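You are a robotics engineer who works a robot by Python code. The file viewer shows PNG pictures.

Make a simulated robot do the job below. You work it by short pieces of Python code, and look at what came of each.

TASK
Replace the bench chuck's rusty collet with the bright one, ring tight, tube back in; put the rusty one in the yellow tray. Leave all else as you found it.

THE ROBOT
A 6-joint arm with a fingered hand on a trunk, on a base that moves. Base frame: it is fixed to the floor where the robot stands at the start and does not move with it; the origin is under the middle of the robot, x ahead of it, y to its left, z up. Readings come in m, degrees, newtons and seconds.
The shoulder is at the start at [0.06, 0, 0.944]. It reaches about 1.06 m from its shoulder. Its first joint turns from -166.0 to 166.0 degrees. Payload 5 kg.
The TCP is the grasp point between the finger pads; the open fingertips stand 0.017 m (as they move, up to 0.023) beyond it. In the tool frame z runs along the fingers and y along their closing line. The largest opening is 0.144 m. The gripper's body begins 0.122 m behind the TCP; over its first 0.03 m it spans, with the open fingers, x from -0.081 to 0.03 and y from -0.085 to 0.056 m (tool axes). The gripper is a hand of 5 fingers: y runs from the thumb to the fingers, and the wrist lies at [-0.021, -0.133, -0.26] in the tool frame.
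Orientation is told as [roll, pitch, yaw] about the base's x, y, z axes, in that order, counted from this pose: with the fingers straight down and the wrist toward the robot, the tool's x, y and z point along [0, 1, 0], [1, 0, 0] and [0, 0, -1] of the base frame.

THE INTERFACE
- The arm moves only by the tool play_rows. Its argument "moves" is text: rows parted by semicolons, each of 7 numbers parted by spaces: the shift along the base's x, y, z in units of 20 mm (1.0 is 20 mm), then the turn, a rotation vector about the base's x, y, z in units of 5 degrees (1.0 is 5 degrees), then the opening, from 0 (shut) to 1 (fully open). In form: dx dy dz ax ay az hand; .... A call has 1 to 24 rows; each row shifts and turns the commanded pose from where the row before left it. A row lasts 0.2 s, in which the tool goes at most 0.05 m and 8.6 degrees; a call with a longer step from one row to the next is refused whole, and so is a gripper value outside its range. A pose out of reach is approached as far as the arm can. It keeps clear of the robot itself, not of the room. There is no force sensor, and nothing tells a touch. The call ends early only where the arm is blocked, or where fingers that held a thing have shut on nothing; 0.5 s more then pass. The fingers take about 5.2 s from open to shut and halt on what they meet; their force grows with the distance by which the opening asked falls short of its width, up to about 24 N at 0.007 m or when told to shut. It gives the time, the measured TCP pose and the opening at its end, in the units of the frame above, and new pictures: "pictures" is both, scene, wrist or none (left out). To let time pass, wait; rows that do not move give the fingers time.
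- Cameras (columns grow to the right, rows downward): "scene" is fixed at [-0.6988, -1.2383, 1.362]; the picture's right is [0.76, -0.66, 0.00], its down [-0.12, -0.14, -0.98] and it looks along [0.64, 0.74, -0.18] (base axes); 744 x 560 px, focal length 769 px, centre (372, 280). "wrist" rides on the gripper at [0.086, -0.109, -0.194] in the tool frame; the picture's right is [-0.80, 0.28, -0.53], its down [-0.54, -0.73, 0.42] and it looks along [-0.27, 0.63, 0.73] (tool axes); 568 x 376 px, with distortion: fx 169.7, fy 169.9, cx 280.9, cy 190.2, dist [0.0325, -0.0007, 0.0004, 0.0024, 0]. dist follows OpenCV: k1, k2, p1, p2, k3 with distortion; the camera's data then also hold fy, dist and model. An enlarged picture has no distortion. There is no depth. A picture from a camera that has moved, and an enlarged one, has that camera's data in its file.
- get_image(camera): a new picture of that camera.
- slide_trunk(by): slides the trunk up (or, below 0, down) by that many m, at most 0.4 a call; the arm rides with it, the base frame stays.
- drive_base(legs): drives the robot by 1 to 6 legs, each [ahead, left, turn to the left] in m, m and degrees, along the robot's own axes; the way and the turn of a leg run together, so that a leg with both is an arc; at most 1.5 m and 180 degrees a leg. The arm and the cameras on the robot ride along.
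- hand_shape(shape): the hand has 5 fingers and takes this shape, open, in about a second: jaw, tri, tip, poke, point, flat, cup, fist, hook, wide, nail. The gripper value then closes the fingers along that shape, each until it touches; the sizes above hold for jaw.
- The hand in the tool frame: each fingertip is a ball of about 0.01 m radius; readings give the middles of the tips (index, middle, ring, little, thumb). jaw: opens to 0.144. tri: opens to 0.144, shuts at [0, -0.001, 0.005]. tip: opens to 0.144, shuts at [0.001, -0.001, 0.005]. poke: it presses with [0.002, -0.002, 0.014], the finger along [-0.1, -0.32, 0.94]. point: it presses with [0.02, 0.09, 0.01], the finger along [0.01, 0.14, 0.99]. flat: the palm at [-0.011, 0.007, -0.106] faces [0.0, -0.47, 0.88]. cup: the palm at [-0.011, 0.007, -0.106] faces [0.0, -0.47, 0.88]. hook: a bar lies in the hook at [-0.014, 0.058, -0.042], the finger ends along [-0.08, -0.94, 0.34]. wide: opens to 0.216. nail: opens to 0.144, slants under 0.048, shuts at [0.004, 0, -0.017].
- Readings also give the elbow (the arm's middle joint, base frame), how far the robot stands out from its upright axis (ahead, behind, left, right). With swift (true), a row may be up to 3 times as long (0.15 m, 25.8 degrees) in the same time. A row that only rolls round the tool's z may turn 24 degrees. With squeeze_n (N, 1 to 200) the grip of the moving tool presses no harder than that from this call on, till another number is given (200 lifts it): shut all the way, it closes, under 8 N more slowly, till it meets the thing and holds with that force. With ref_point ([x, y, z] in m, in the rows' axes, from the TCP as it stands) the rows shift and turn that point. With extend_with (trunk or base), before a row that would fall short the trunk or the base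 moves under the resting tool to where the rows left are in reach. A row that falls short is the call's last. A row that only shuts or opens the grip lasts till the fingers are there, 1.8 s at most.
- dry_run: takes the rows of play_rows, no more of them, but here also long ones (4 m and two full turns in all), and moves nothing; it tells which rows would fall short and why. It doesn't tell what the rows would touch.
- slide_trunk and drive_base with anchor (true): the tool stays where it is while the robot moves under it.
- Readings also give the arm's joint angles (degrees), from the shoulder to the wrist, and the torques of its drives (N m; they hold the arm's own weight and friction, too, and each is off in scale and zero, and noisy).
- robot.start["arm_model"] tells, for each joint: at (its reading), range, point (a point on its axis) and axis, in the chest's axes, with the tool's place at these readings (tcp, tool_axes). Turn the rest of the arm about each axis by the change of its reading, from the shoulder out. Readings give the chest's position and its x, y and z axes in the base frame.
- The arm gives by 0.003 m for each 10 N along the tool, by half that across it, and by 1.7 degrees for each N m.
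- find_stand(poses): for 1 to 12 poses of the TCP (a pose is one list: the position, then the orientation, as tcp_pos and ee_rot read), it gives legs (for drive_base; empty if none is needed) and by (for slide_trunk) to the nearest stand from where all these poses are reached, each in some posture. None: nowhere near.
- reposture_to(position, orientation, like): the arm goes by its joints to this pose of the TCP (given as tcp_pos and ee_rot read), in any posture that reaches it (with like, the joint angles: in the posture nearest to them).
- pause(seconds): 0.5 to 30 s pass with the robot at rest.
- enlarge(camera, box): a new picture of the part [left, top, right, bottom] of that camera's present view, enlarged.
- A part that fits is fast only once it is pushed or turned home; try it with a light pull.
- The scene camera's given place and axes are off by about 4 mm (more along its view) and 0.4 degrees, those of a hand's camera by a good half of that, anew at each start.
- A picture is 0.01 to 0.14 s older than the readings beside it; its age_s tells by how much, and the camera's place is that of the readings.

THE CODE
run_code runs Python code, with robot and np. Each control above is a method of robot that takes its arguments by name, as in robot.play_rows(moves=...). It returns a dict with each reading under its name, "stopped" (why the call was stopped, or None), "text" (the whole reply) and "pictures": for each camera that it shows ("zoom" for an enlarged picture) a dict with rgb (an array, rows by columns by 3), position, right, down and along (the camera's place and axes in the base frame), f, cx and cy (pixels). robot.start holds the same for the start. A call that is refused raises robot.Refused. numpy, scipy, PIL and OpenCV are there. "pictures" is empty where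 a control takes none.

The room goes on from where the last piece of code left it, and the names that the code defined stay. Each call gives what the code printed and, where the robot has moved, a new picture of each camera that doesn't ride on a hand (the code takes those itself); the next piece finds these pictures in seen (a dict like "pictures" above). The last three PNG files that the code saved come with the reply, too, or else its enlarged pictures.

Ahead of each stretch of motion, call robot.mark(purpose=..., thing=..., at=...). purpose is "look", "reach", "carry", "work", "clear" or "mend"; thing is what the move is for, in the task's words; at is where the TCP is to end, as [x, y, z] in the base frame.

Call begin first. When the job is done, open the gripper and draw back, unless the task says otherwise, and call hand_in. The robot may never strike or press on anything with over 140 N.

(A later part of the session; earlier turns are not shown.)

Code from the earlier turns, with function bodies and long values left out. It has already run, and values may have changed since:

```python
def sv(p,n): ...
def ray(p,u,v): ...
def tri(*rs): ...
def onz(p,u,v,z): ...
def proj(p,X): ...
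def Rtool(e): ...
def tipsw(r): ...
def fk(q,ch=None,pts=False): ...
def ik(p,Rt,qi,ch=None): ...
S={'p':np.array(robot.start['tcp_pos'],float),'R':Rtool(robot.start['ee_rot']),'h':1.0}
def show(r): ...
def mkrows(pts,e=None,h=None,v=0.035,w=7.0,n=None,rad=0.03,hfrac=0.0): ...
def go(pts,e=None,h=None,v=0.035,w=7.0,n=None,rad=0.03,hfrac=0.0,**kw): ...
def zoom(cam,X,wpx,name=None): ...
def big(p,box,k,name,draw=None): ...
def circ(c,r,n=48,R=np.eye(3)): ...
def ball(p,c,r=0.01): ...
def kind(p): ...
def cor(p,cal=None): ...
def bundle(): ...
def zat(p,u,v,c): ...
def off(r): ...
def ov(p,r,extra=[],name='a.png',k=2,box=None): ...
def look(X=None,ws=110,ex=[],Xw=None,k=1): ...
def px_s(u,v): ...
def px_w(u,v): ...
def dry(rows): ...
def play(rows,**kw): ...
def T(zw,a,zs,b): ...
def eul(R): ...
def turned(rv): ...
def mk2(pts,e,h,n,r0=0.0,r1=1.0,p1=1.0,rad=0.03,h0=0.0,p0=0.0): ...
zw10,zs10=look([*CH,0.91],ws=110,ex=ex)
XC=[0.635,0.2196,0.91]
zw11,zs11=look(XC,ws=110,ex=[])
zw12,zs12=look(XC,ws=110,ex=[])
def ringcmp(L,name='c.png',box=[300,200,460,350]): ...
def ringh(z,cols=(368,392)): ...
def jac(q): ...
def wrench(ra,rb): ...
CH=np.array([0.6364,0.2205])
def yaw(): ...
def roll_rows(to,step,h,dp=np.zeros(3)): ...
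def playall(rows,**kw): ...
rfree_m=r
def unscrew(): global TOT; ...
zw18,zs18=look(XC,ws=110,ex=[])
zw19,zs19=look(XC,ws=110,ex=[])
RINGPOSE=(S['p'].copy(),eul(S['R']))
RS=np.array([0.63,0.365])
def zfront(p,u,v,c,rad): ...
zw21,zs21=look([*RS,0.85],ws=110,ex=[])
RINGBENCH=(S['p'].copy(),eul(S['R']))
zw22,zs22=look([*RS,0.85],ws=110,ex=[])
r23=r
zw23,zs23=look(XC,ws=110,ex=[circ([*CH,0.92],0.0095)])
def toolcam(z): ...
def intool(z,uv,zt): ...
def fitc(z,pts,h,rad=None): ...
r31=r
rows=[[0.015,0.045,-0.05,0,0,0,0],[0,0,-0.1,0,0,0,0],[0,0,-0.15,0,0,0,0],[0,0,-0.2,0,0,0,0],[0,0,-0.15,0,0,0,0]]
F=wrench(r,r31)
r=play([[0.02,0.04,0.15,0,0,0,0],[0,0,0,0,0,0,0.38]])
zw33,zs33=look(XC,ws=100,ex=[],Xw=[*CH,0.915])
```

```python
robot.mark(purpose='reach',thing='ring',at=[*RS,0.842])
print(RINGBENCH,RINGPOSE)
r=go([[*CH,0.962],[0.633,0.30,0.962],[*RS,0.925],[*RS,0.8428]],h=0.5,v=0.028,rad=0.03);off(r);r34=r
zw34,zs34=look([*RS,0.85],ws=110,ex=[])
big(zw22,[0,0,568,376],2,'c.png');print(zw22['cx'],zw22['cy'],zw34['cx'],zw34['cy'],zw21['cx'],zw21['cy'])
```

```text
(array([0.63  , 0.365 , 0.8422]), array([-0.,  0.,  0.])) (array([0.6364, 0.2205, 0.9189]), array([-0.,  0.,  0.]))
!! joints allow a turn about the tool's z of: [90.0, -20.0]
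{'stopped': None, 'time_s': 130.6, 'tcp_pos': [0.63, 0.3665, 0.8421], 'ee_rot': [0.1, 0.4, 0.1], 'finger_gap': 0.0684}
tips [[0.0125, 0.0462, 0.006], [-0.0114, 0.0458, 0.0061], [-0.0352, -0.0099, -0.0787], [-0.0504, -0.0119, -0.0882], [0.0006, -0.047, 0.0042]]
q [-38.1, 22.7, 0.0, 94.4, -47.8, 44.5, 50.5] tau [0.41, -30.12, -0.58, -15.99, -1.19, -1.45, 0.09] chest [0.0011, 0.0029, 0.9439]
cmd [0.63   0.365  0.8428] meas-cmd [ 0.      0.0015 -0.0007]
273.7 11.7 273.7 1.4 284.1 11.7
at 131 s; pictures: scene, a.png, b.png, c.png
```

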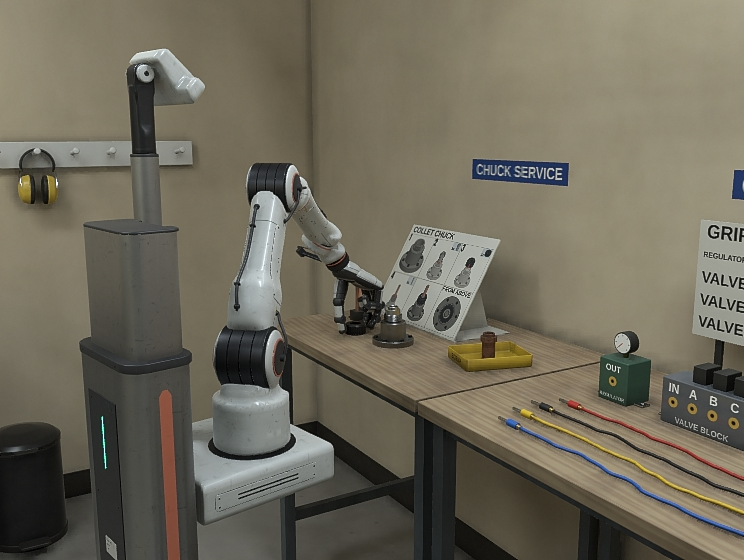

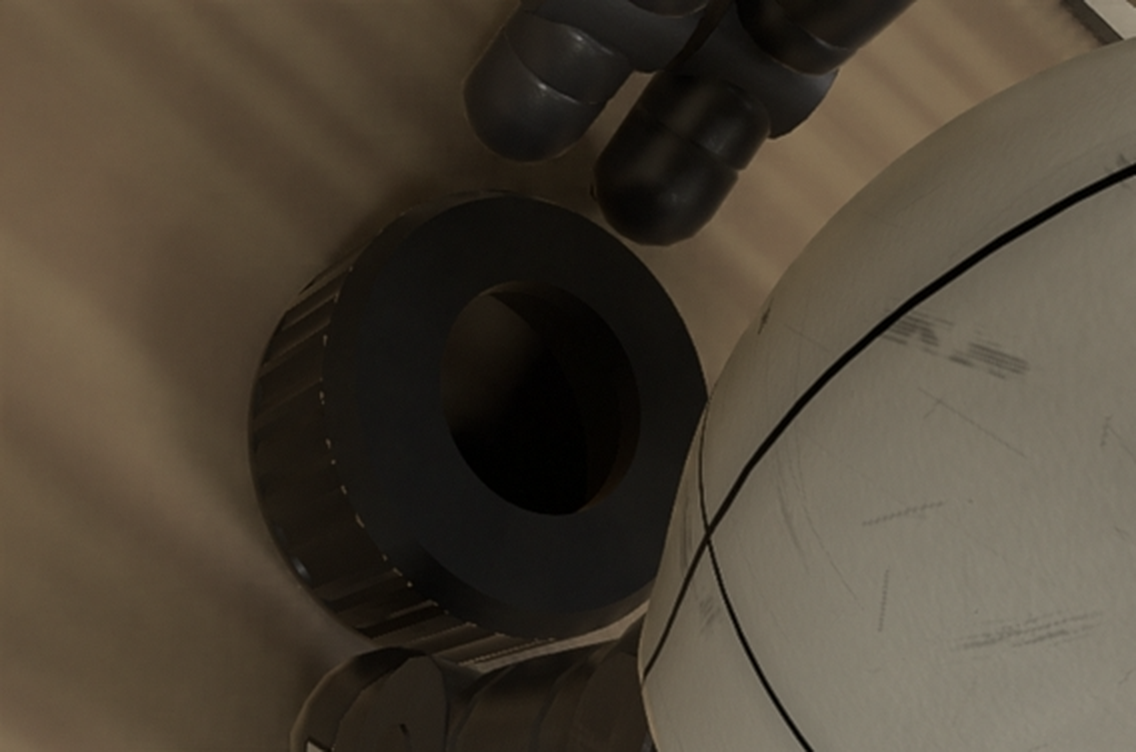

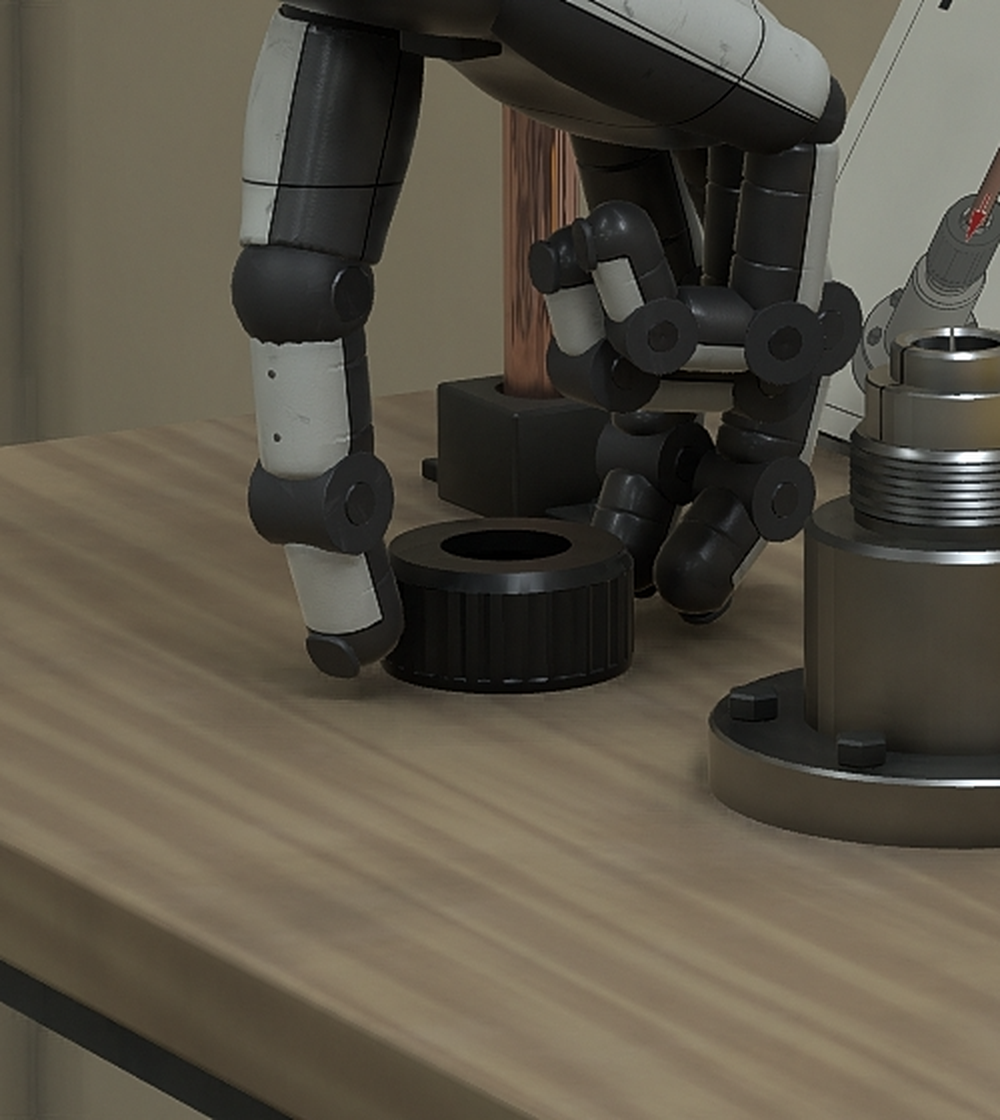

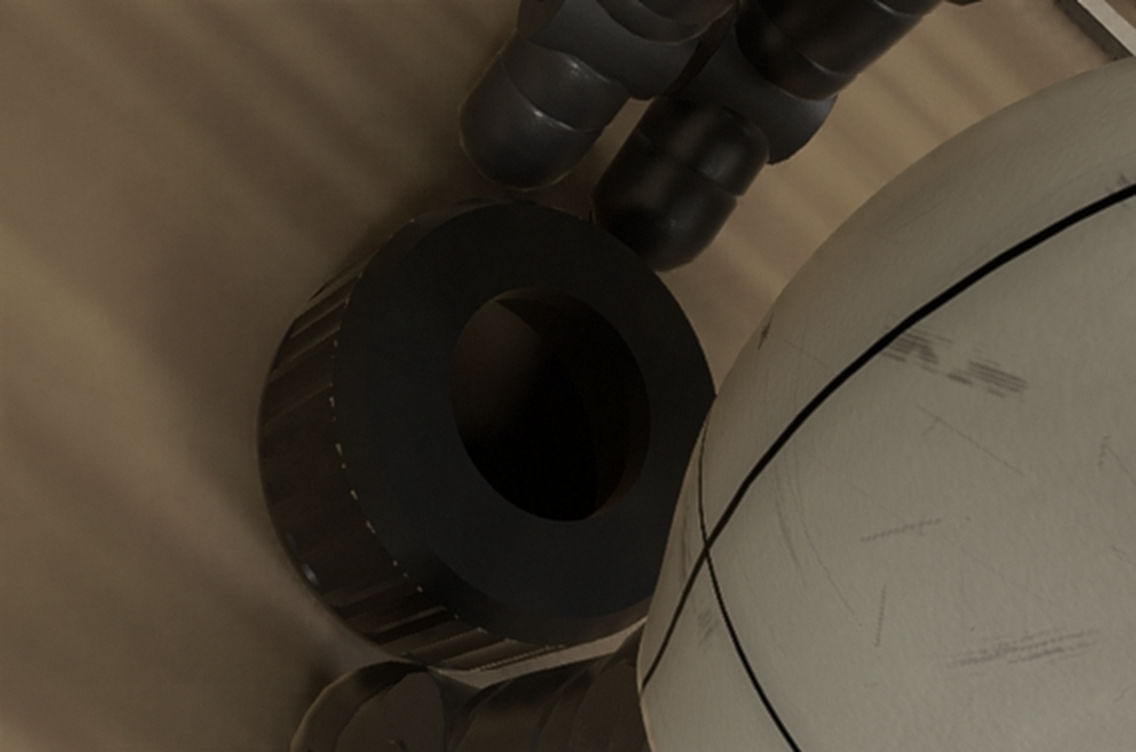

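```python
r=play([[-0.07,-0.025,-0.1,0,0,0,0.43],[0,0,0,0,0,0,0]],squeeze_n=18);show(r)
robot.mark(purpose='carry',thing='ring',at=[*CH,0.915])
p=S['p'].copy()
r=go([[p[0],p[1],0.925],[0.633,0.30,0.965],[0.6358,0.2200,0.965],[0.6358,0.2200,0.9455]],v=0.028,rad=0.03);off(r);r35=r
zw35,zs35=look(XC,ws=110,ex=[],Xw=[*CH,0.925])
```

```text
!! joints allow a turn about the tool's z of: [90.0, -20.0]
{'stopped': None, 'time_s': 132.2, 'tcp_pos': [0.6288, 0.3655, 0.8399], 'ee_rot': [0.1, 0.4, 0.1], 'finger_gap': 0.0509}
tips [[0.0126, 0.0346, 0.0048], [-0.0119, 0.0345, 0.0057], [-0.0352, -0.0102, -0.0843], [-0.0516, -0.0096, -0.0942], [-0.0002, -0.0368, 0.0041]]
q [-38.1, 22.5, 0.0, 94.9, -48.0, 44.2, 51.0] tau [0.62, -30.26, -0.35, -17.06, -1.02, -1.48, 0.04] chest [0.0011, 0.0028, 0.9439]
!! joints allow a turn about the tool's z of: [100.0, -130.0]
{'stopped': None, 'time_s': 134.9, 'tcp_pos': [0.6368, 0.2189, 0.9453], 'ee_rot': [-0.3, 0.4, 0.0], 'finger_gap': 0.0511}
tips [[0.0114, 0.0345, 0.0067], [-0.0119, 0.0345, 0.0057], [-0.0359, -0.0061, -0.0934], [-0.0519, -0.0086, -0.0996], [-0.0002, -0.0368, 0.0041]]
q [-24.0, 6.9, 0.0, 100.2, -34.6, 47.5, 24.1] tau [0.42, -26.15, -0.54, -18.49, -0.88, -2.04, 0.11] chest [0.001, 0.0024, 0.9439]
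cmd [0.6358 0.22   0.9455] meas-cmd [ 0.001  -0.0011 -0.0002]
at 135 s; pictures: scene, a.png, b.png
```

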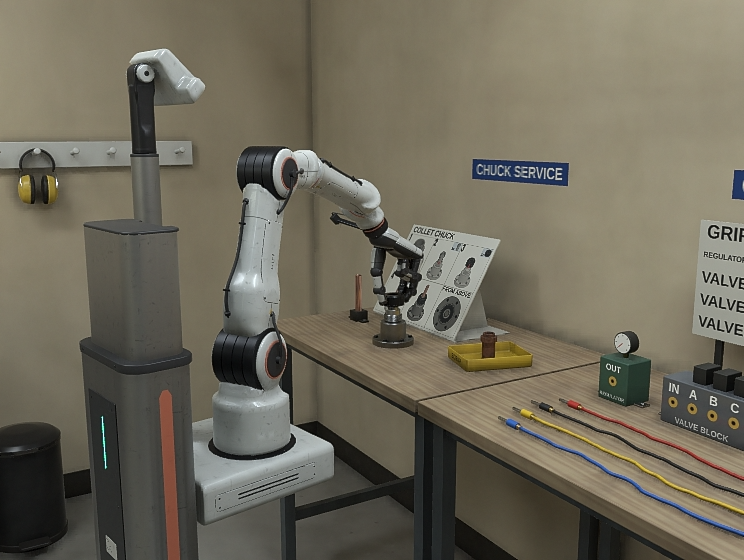

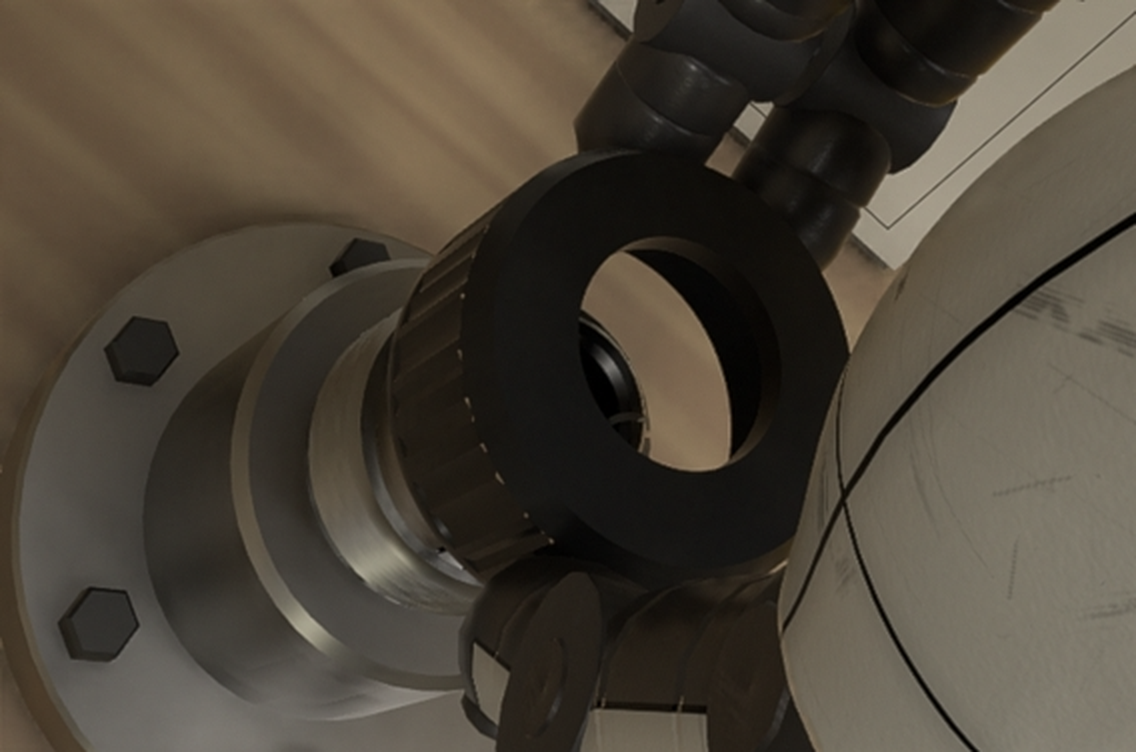

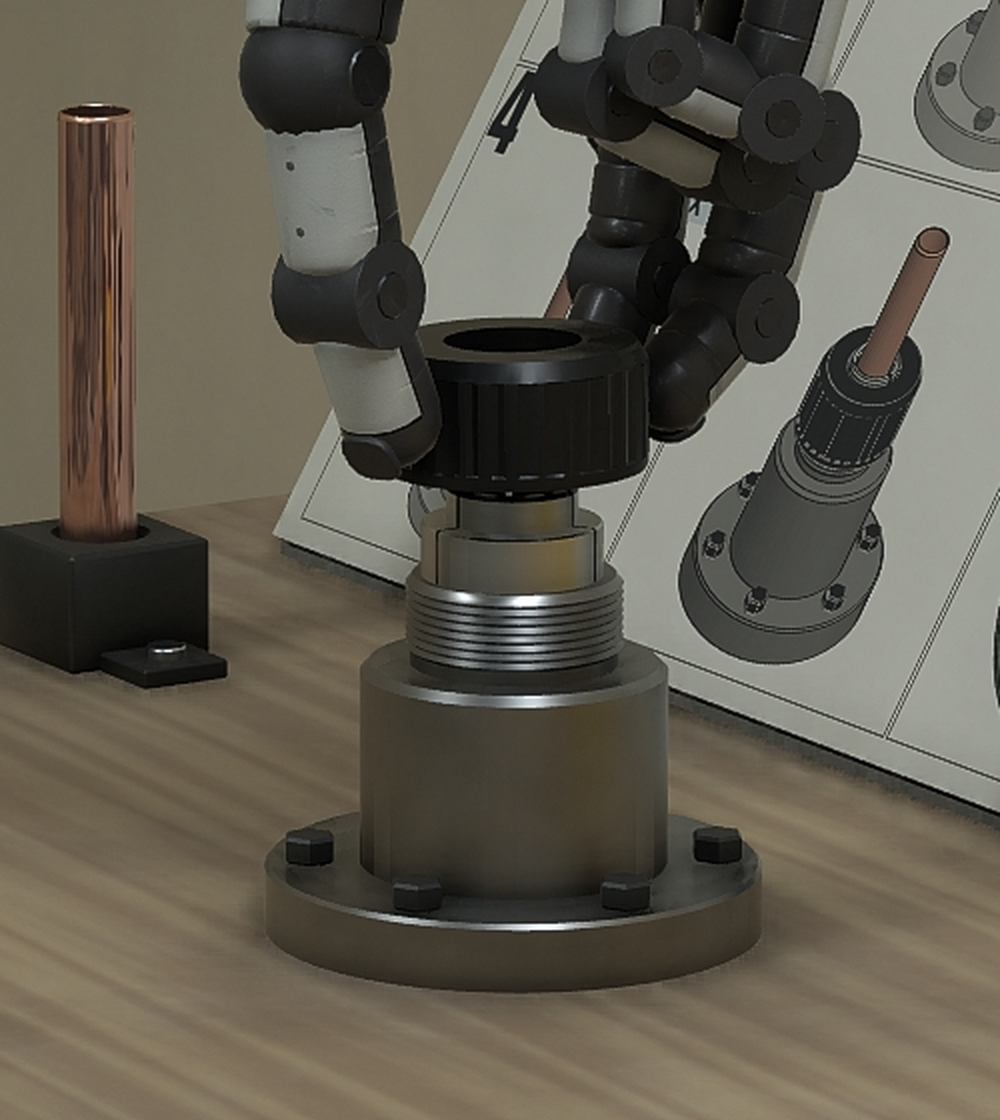

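```python
def rel(zw,zs,hw,hs,bolts):
    h=zat(zs,*px_s(*hs),CH)[2]
    a=onz(cor(zw),*px_w(*hw),h);b=np.mean([onz(cor(zw),*px_w(*p),0.838) for p in bolts],0)
    return a,a-b
print(rel(zw19,zs19,(628,348),(515,458),[(139,306),(98,598)]))
print(rel(zw12,zs12,(605,353),(515,487),[(125,309),(86,606)]))
print(rel(zw35,zs35,(680,353),(512,339),[(145,349),(102,622)]))
```

```text
(array([0.636 , 0.2198, 0.9259]), array([ 0.0118, -0.0363,  0.0879]))
(array([0.6359, 0.2204, 0.9194]), array([ 0.0118, -0.0352,  0.0814]))
(array([0.6341, 0.2191, 0.9525]), array([ 0.0109, -0.0362,  0.1145]))
at 135 s; pictures: none, as the robot has not moved
```

```python
r=go([[0.6366,0.2203,0.937],[0.6366,0.2203,0.9162]],v=0.007,rad=0.004);off(r);r36=r;print(wrench(r,r23))
zw36,zs36=look(XC,ws=110,ex=[]);print(ringh(zs36));ringcmp([zs18,zs36])
```

```text
!! joints allow a turn about the tool's z of: [110.0, -130.0]
{'stopped': None, 'time_s': 136.5, 'tcp_pos': [0.6367, 0.2195, 0.9161], 'ee_rot': [-0.2, 0.1, 0.2], 'finger_gap': 0.051}
tips [[0.0114, 0.0345, 0.0067], [-0.0136, 0.0341, 0.0047], [-0.0359, -0.0061, -0.0934], [-0.0519, -0.0086, -0.0996], [-0.0002, -0.0368, 0.0041]]
q [-24.0, 8.0, 0.0, 103.2, -35.1, 42.6, 28.1] tau [0.88, -24.47, -0.74, -17.11, -0.55, -1.82, 0.04] chest [0.0011, 0.0024, 0.944]
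cmd [0.6366 0.2203 0.9162] meas-cmd [ 0.0001 -0.0008 -0.0001]
[ 0.23 -0.27 -0.46  0.2   0.25  0.19]
(np.float64(256.61), np.float64(220.23))
at 137 s; pictures: scene, a.png, b.png, c.png
```

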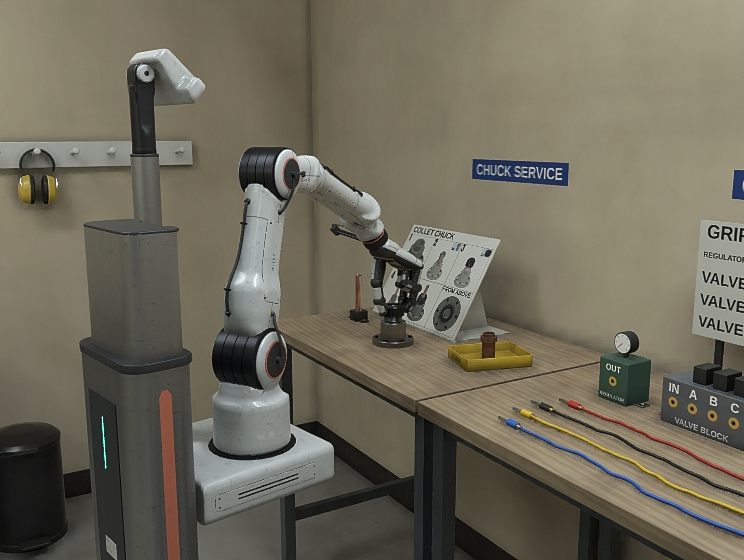

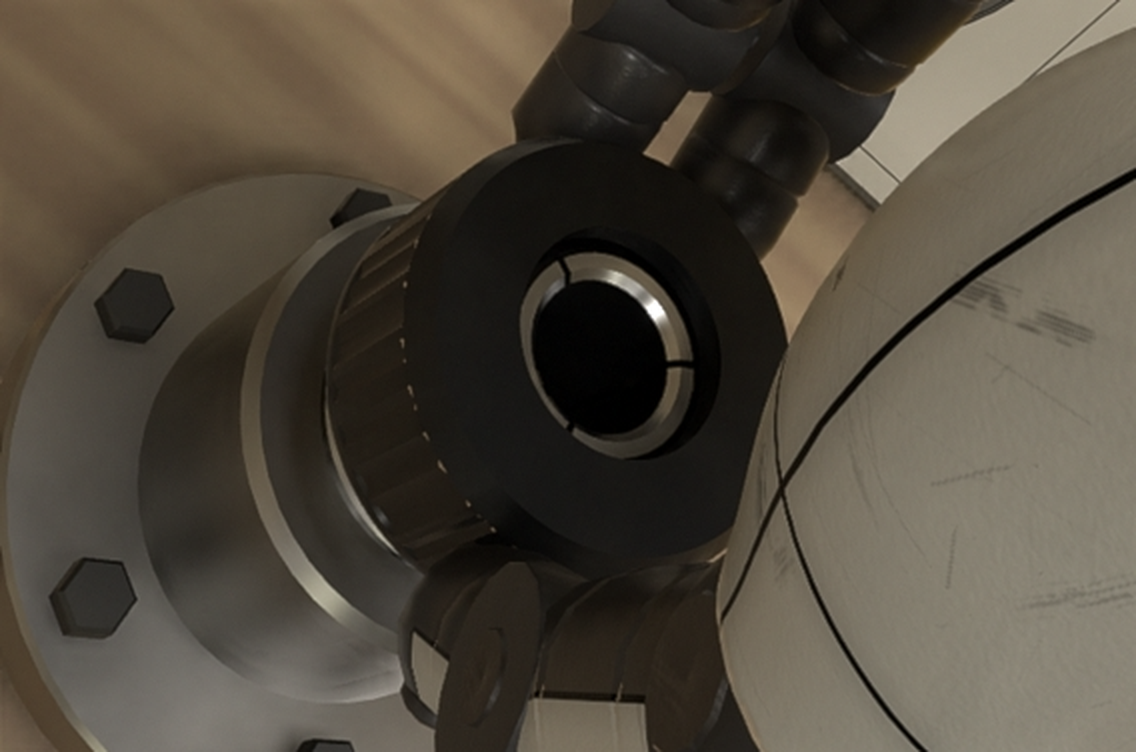

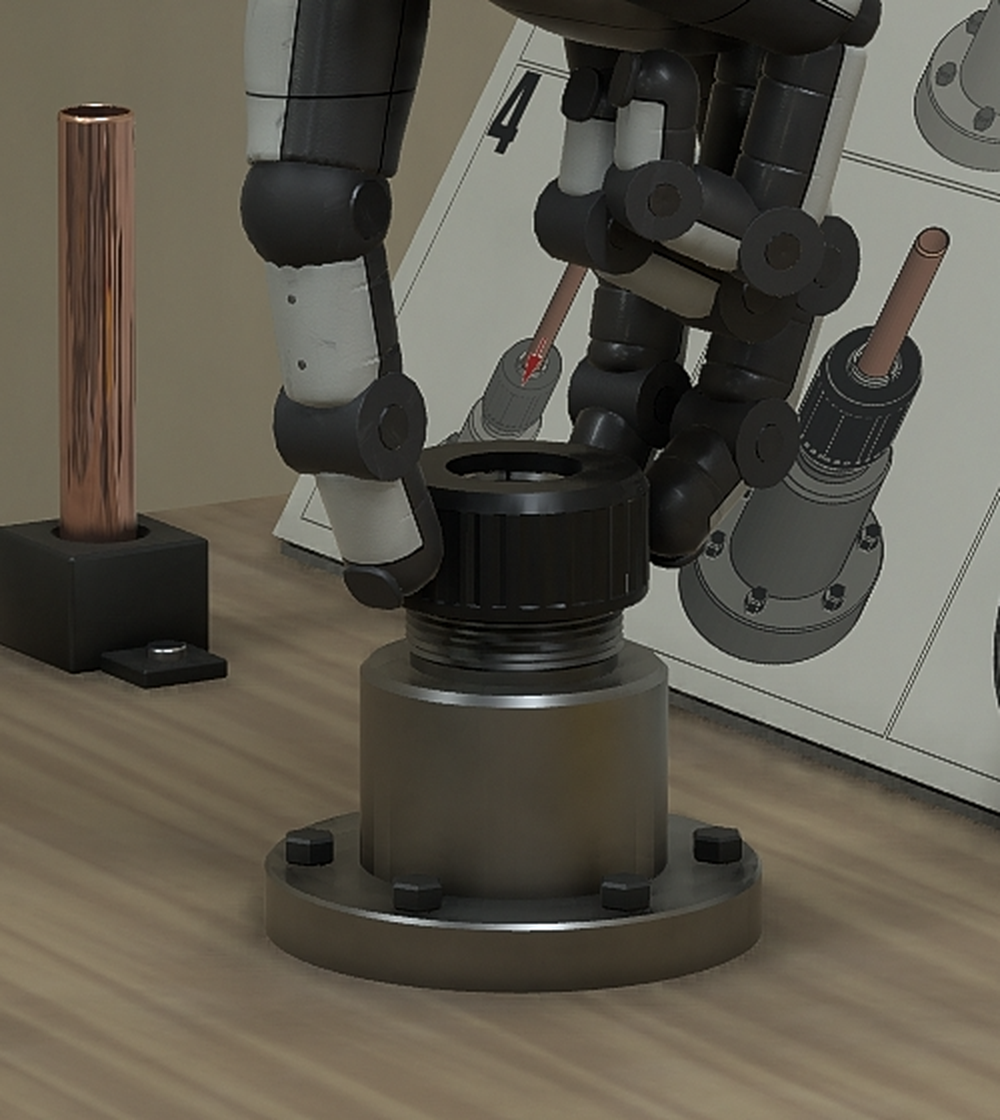

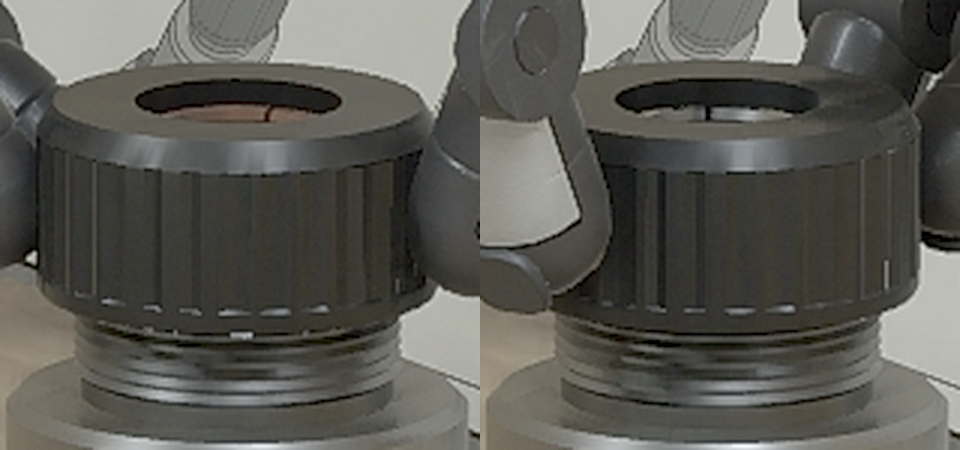

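```python
robot.mark(purpose='work',thing='ring',at=[*CH,0.908])
rows=roll_rows(-100,8,0,[-0.0002,0.0002,-0.0006]);rows[0][2]-=0.04;rows[1][2]-=0.03
r=play(rows);show(r);off(r);r37=r;print(wrench(r,rfree_m))
zw37,zs37=look(XC,ws=110,ex=[]);print(ringh(zs37));ringcmp([zs36,zs37])
```

```text
!! joints allow a turn about the tool's z of: [10.0, -230.0]
{'stopped': None, 'time_s': 139.8, 'tcp_pos': [0.6362, 0.2224, 0.9154], 'ee_rot': [-0.1, 0.1, -99.8], 'finger_gap': 0.0497}
tips [[0.0124, 0.035, 0.0053], [-0.0123, 0.0338, 0.0057], [-0.0359, -0.0061, -0.0934], [-0.0519, -0.0086, -0.0996], [-0.0011, -0.037, 0.0038]]
q [-31.5, 41.6, 0.0, 54.6, -80.6, 137.9, 75.9] tau [1.64, -33.01, -0.77, -14.17, -2.24, -1.1, 0.25] chest [0.0013, 0.0029, 0.944]
cmd [0.6364 0.2205 0.9142] meas-cmd [-0.0002  0.0019  0.0012]
[ 3.78  0.11 -1.15  0.03  0.01 -0.06]
(np.float64(257.87), np.float64(221.46))
at 140 s; pictures: scene, a.png, b.png, c.png
```

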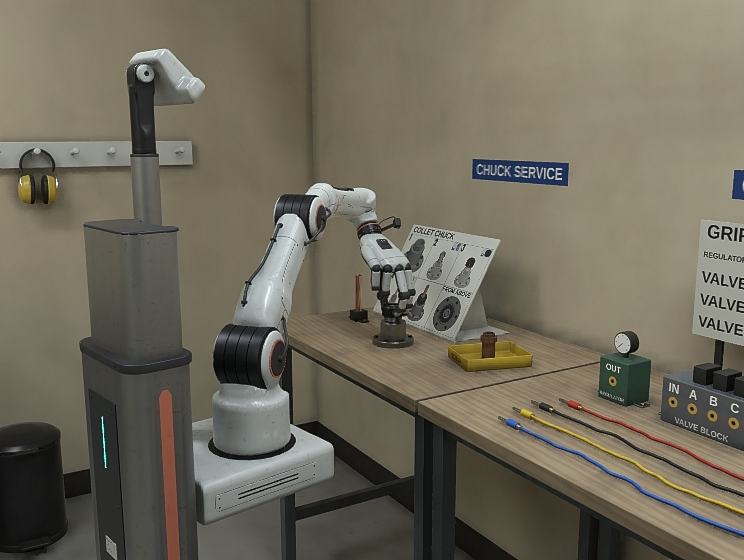

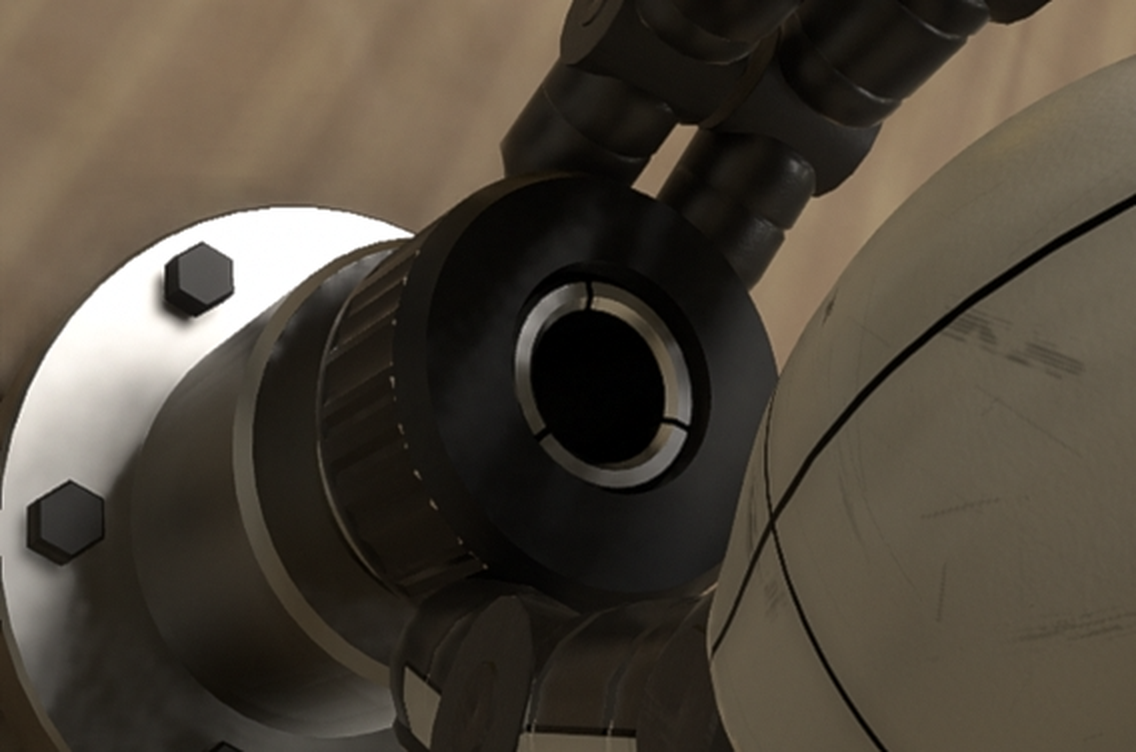

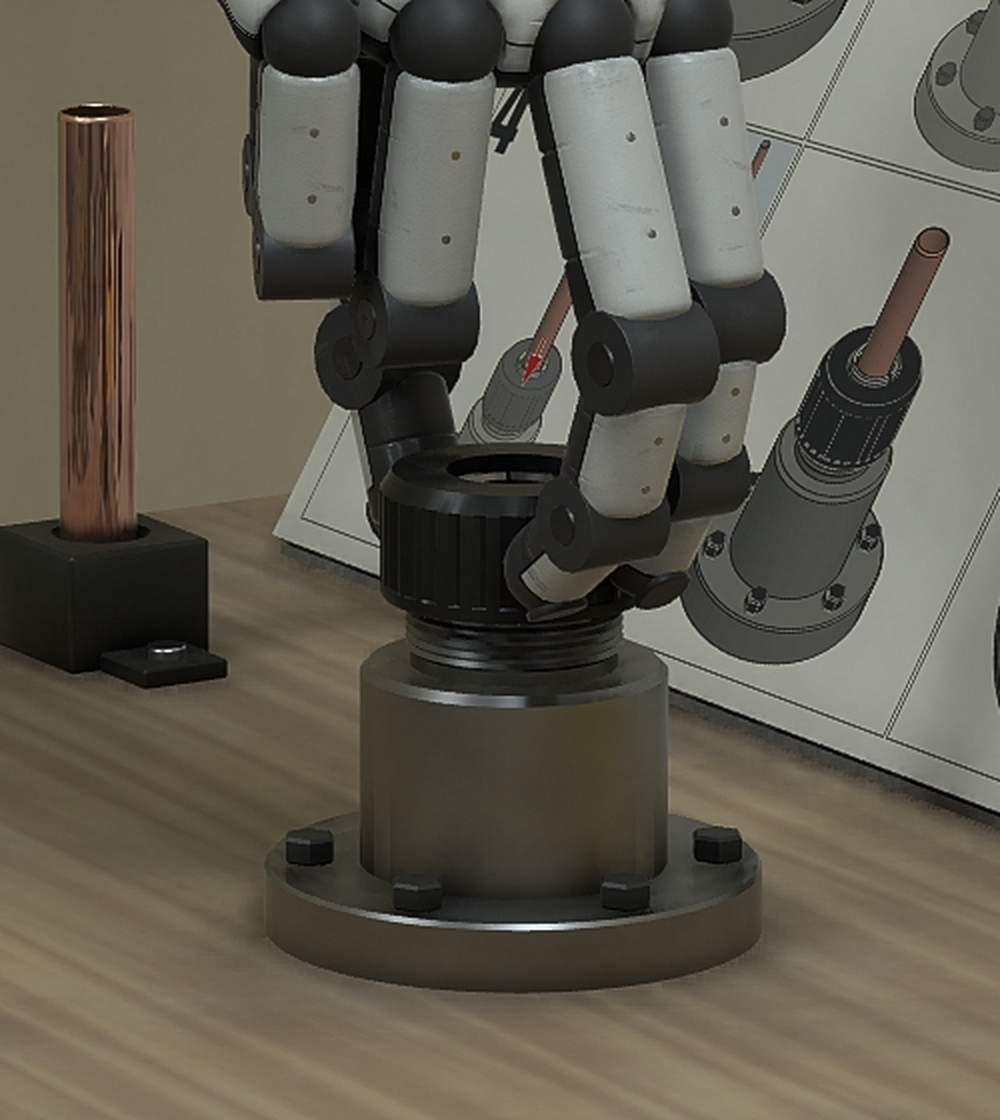

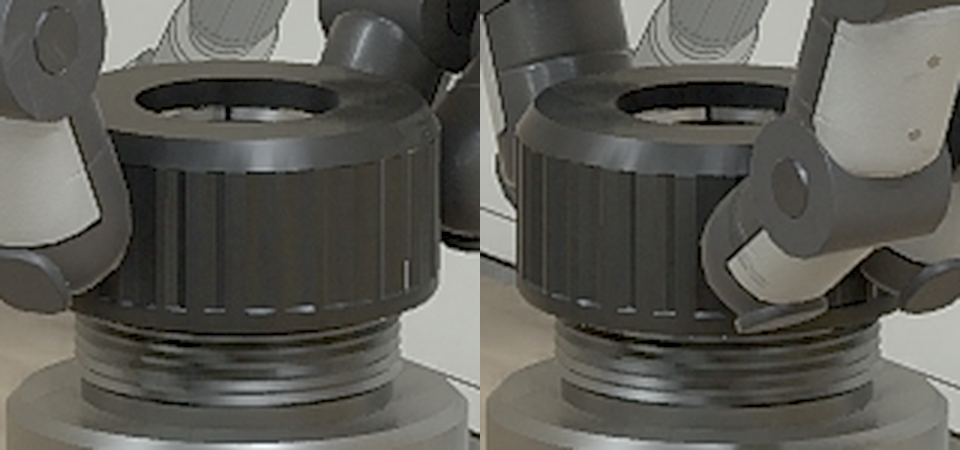

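```python
REM=980
def screw(a0=110,a1=-95,sq=18,step=11):
    global REM
    z0_=0.9082+REM/360*0.002
    play([[0,0,0,0,0,0,0.5]])
    r=play(roll_rows(a0,15,0.5,np.array([*CH,z0_])-S['p']))
    r=play([[0,0,0,0,0,0,0]],squeeze_n=sq)
    r=play(roll_rows(a1,step,0,[0,0,-(a0-a1)/360*0.002]));REM-=a0-a1
    return r
prev=221.46
for k in range(4):
    r=screw();zs=zoom('scene',XC,124);h=ringh(zs);print(REM,h,r['ee_rot'],r['tcp_pos'],wrench(r,rfree_m))
    if r['stopped'] or abs(h[1]-prev-2.55)>0.6: break
    prev=h[1]
r38=r;zw38,zs38=look(XC,ws=110,ex=[]);ringcmp([zs11,zs38])
```

```text
!! joints allow a turn about the tool's z of: [10.0, -230.0]
!! joints allow a turn about the tool's z of: [220.0, -20.0]
!! joints allow a turn about the tool's z of: [220.0, -20.0]
!! joints allow a turn about the tool's z of: [20.0, -230.0]
775 (np.float64(260.56), np.float64(223.88)) [-0.1, 0.2, -94.6] [0.6371, 0.2201, 0.9118] [-2.66  0.7   0.11 -0.03 -0.05 -0.07]
!! joints allow a turn about the tool's z of: [20.0, -230.0]
!! joints allow a turn about the tool's z of: [220.0, -20.0]
!! joints allow a turn about the tool's z of: [220.0, -20.0]
!! joints allow a turn about the tool's z of: [20.0, -230.0]
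570 (np.float64(262.97), np.float64(226.42)) [0.2, 0.0, -94.9] [0.6371, 0.221, 0.9099] [-0.39 -4.26  3.83  0.17  0.05 -0.02]
!! joints allow a turn about the tool's z of: [20.0, -230.0]
!! joints allow a turn about the tool's z of: [220.0, -20.0]
!! joints allow a turn about the tool's z of: [220.0, -20.0]
!! joints allow a turn about the tool's z of: [20.0, -230.0]
365 (np.float64(265.66), np.float64(228.9)) [0.1, 0.1, -94.9] [0.638, 0.2209, 0.909] [-1.89 -2.55  4.08  0.1   0.09 -0.05]
!! joints allow a turn about the tool's z of: [20.0, -230.0]
!! joints allow a turn about the tool's z of: [220.0, -20.0]
!! joints allow a turn about the tool's z of: [220.0, -20.0]
!! joints allow a turn about the tool's z of: [20.0, -110.0]
160 (np.float64(268.47), np.float64(231.51)) [0.2, 0.2, -94.8] [0.6367, 0.2204, 0.9088] [-0.2  -1.44  0.15  0.04  0.02 -0.05]
at 188 s; pictures: scene, a.png, b.png, c.png
```

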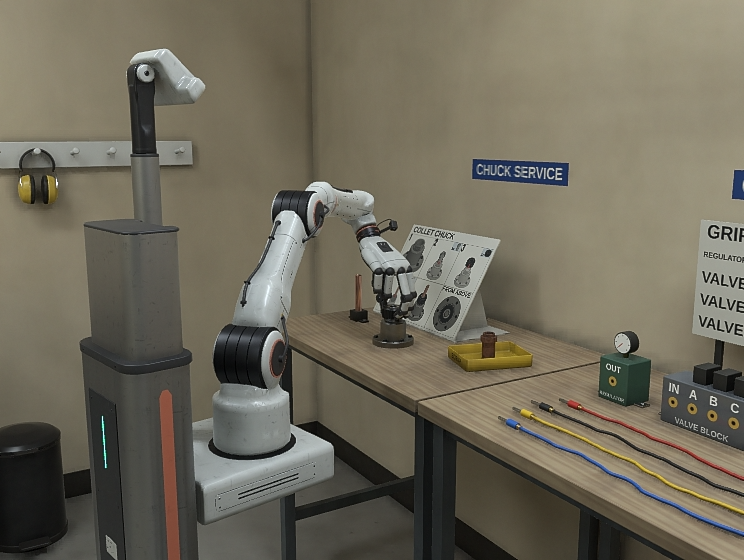

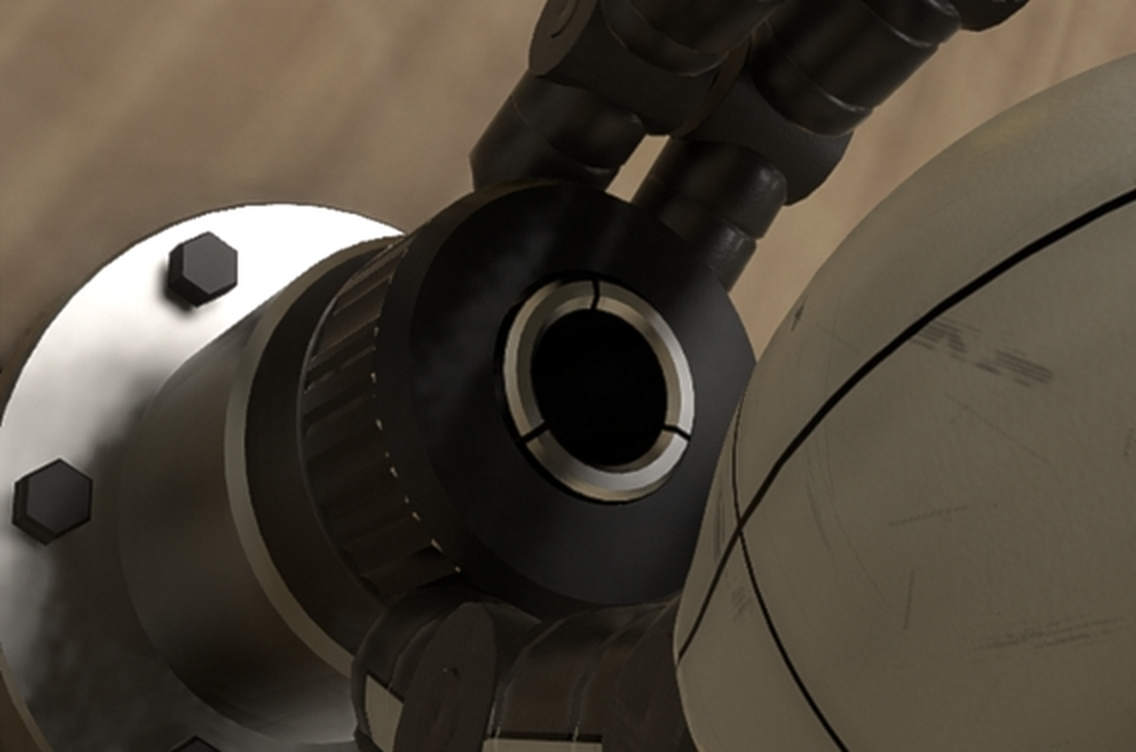

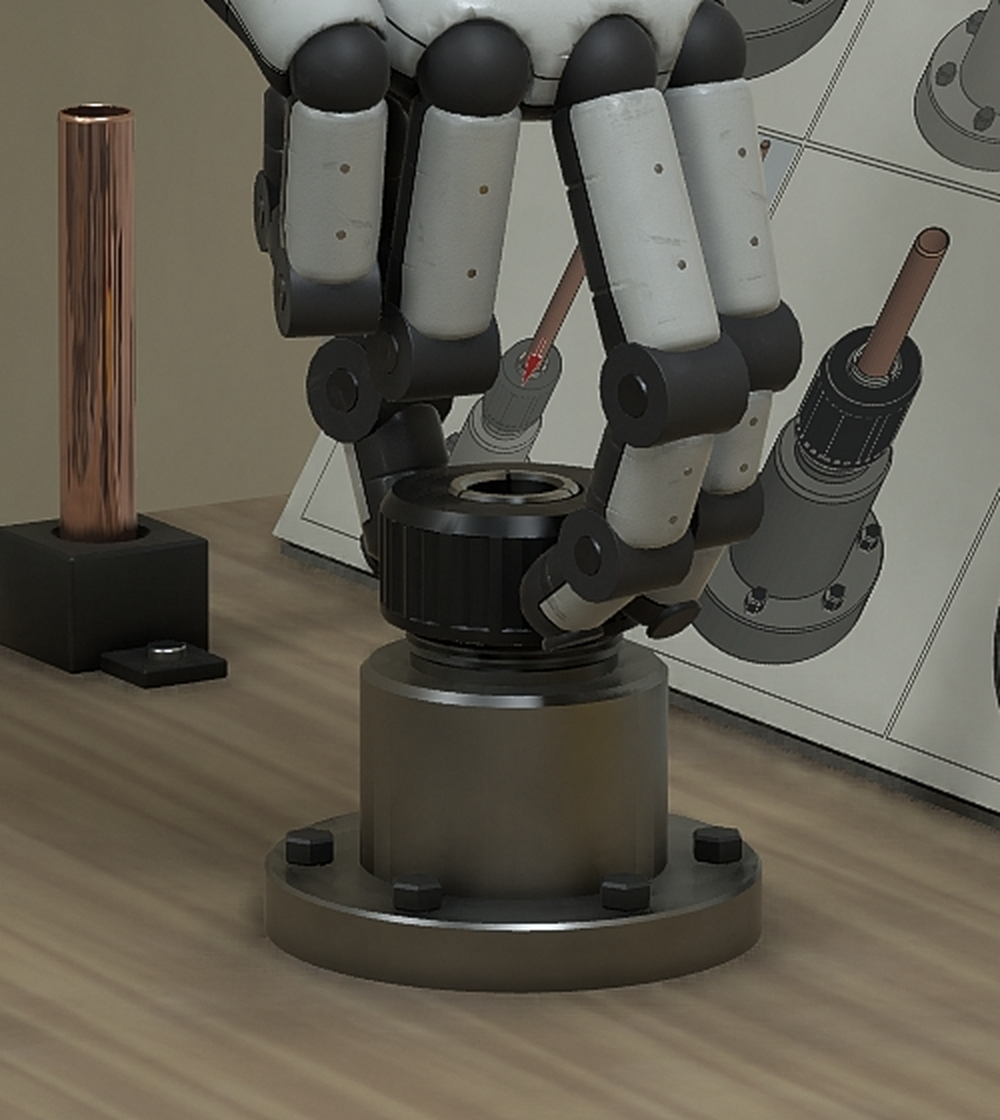

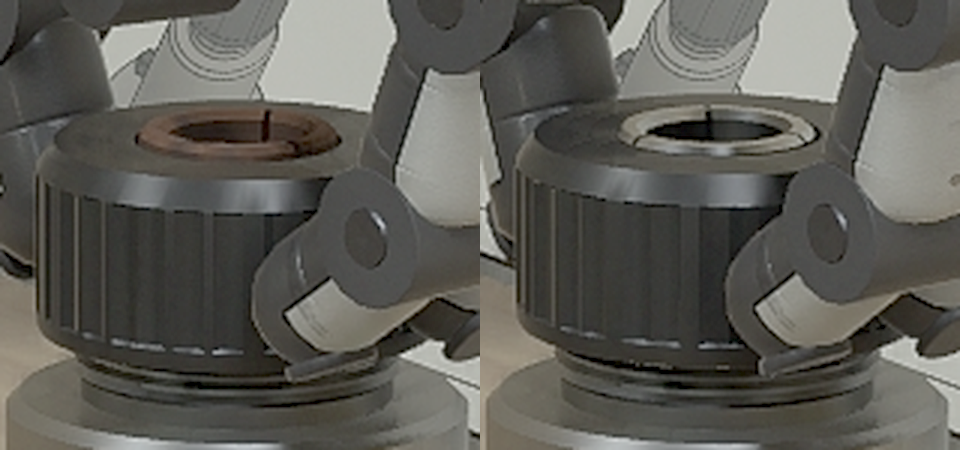

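```python
r39=screw(115,-30,sq=200);show(r39);zs39=zoom('scene',XC,124);print(ringh(zs39))
r=play([[0,0,0,0,0,-a,0] for a in (0.6,1,1,1,0.8,0.6,0.4)]);show(r);r40=r;print(wrench(r40,r39))
zw40,zs40=look(XC,ws=110,ex=[]);print(ringh(zs40));ringcmp([zs10,zs39,zs40])
```

```text
!! joints allow a turn about the tool's z of: [20.0, -110.0]
!! joints allow a turn about the tool's z of: [90.0, -20.0]
!! joints allow a turn about the tool's z of: [90.0, -20.0]
!! joints allow a turn about the tool's z of: [80.0, -160.0]
{'stopped': None, 'time_s': 199.4, 'tcp_pos': [0.6381, 0.2203, 0.9067], 'ee_rot': [0.4, 0.3, -30.1], 'finger_gap': 0.0481}
tips [[0.013, 0.0331, 0.0058], [-0.013, 0.0334, 0.0055], [-0.0358, -0.0071, -0.0918], [-0.0518, -0.0077, -0.1001], [0.001, -0.0371, 0.0039]]
q [-30.6, 14.2, 0.0, 96.4, -56.8, 65.5, 61.7] tau [2.66, -26.78, -0.56, -15.05, -2.35, -0.67, -0.09] chest [0.0003, 0.0015, 0.9443]
(np.float64(249.17), np.float64(233.23))
!! joints allow a turn about the tool's z of: [60.0, -190.0]
{'stopped': None, 'time_s': 201.1, 'tcp_pos': [0.6379, 0.2204, 0.9066], 'ee_rot': [0.2, 0.1, -56.7], 'finger_gap': 0.0478}
tips [[0.013, 0.0331, 0.0058], [-0.013, 0.0334, 0.0055], [-0.0358, -0.0071, -0.0918], [-0.0518, -0.0077, -0.1001], [0.001, -0.0371, 0.0039]]
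q [-33.3, 23.2, 0.0, 84.0, -65.0, 90.7, 74.0] tau [1.68, -29.51, -0.33, -13.67, -2.27, 0.13, -0.07] chest [0.003, 0.0018, 0.9446]
[-4.69 -0.7   2.61 -0.08 -0.33 -0.09]
(np.float64(249.09), np.float64(233.56))
at 201 s; pictures: scene, a.png, b.png, c.png
```

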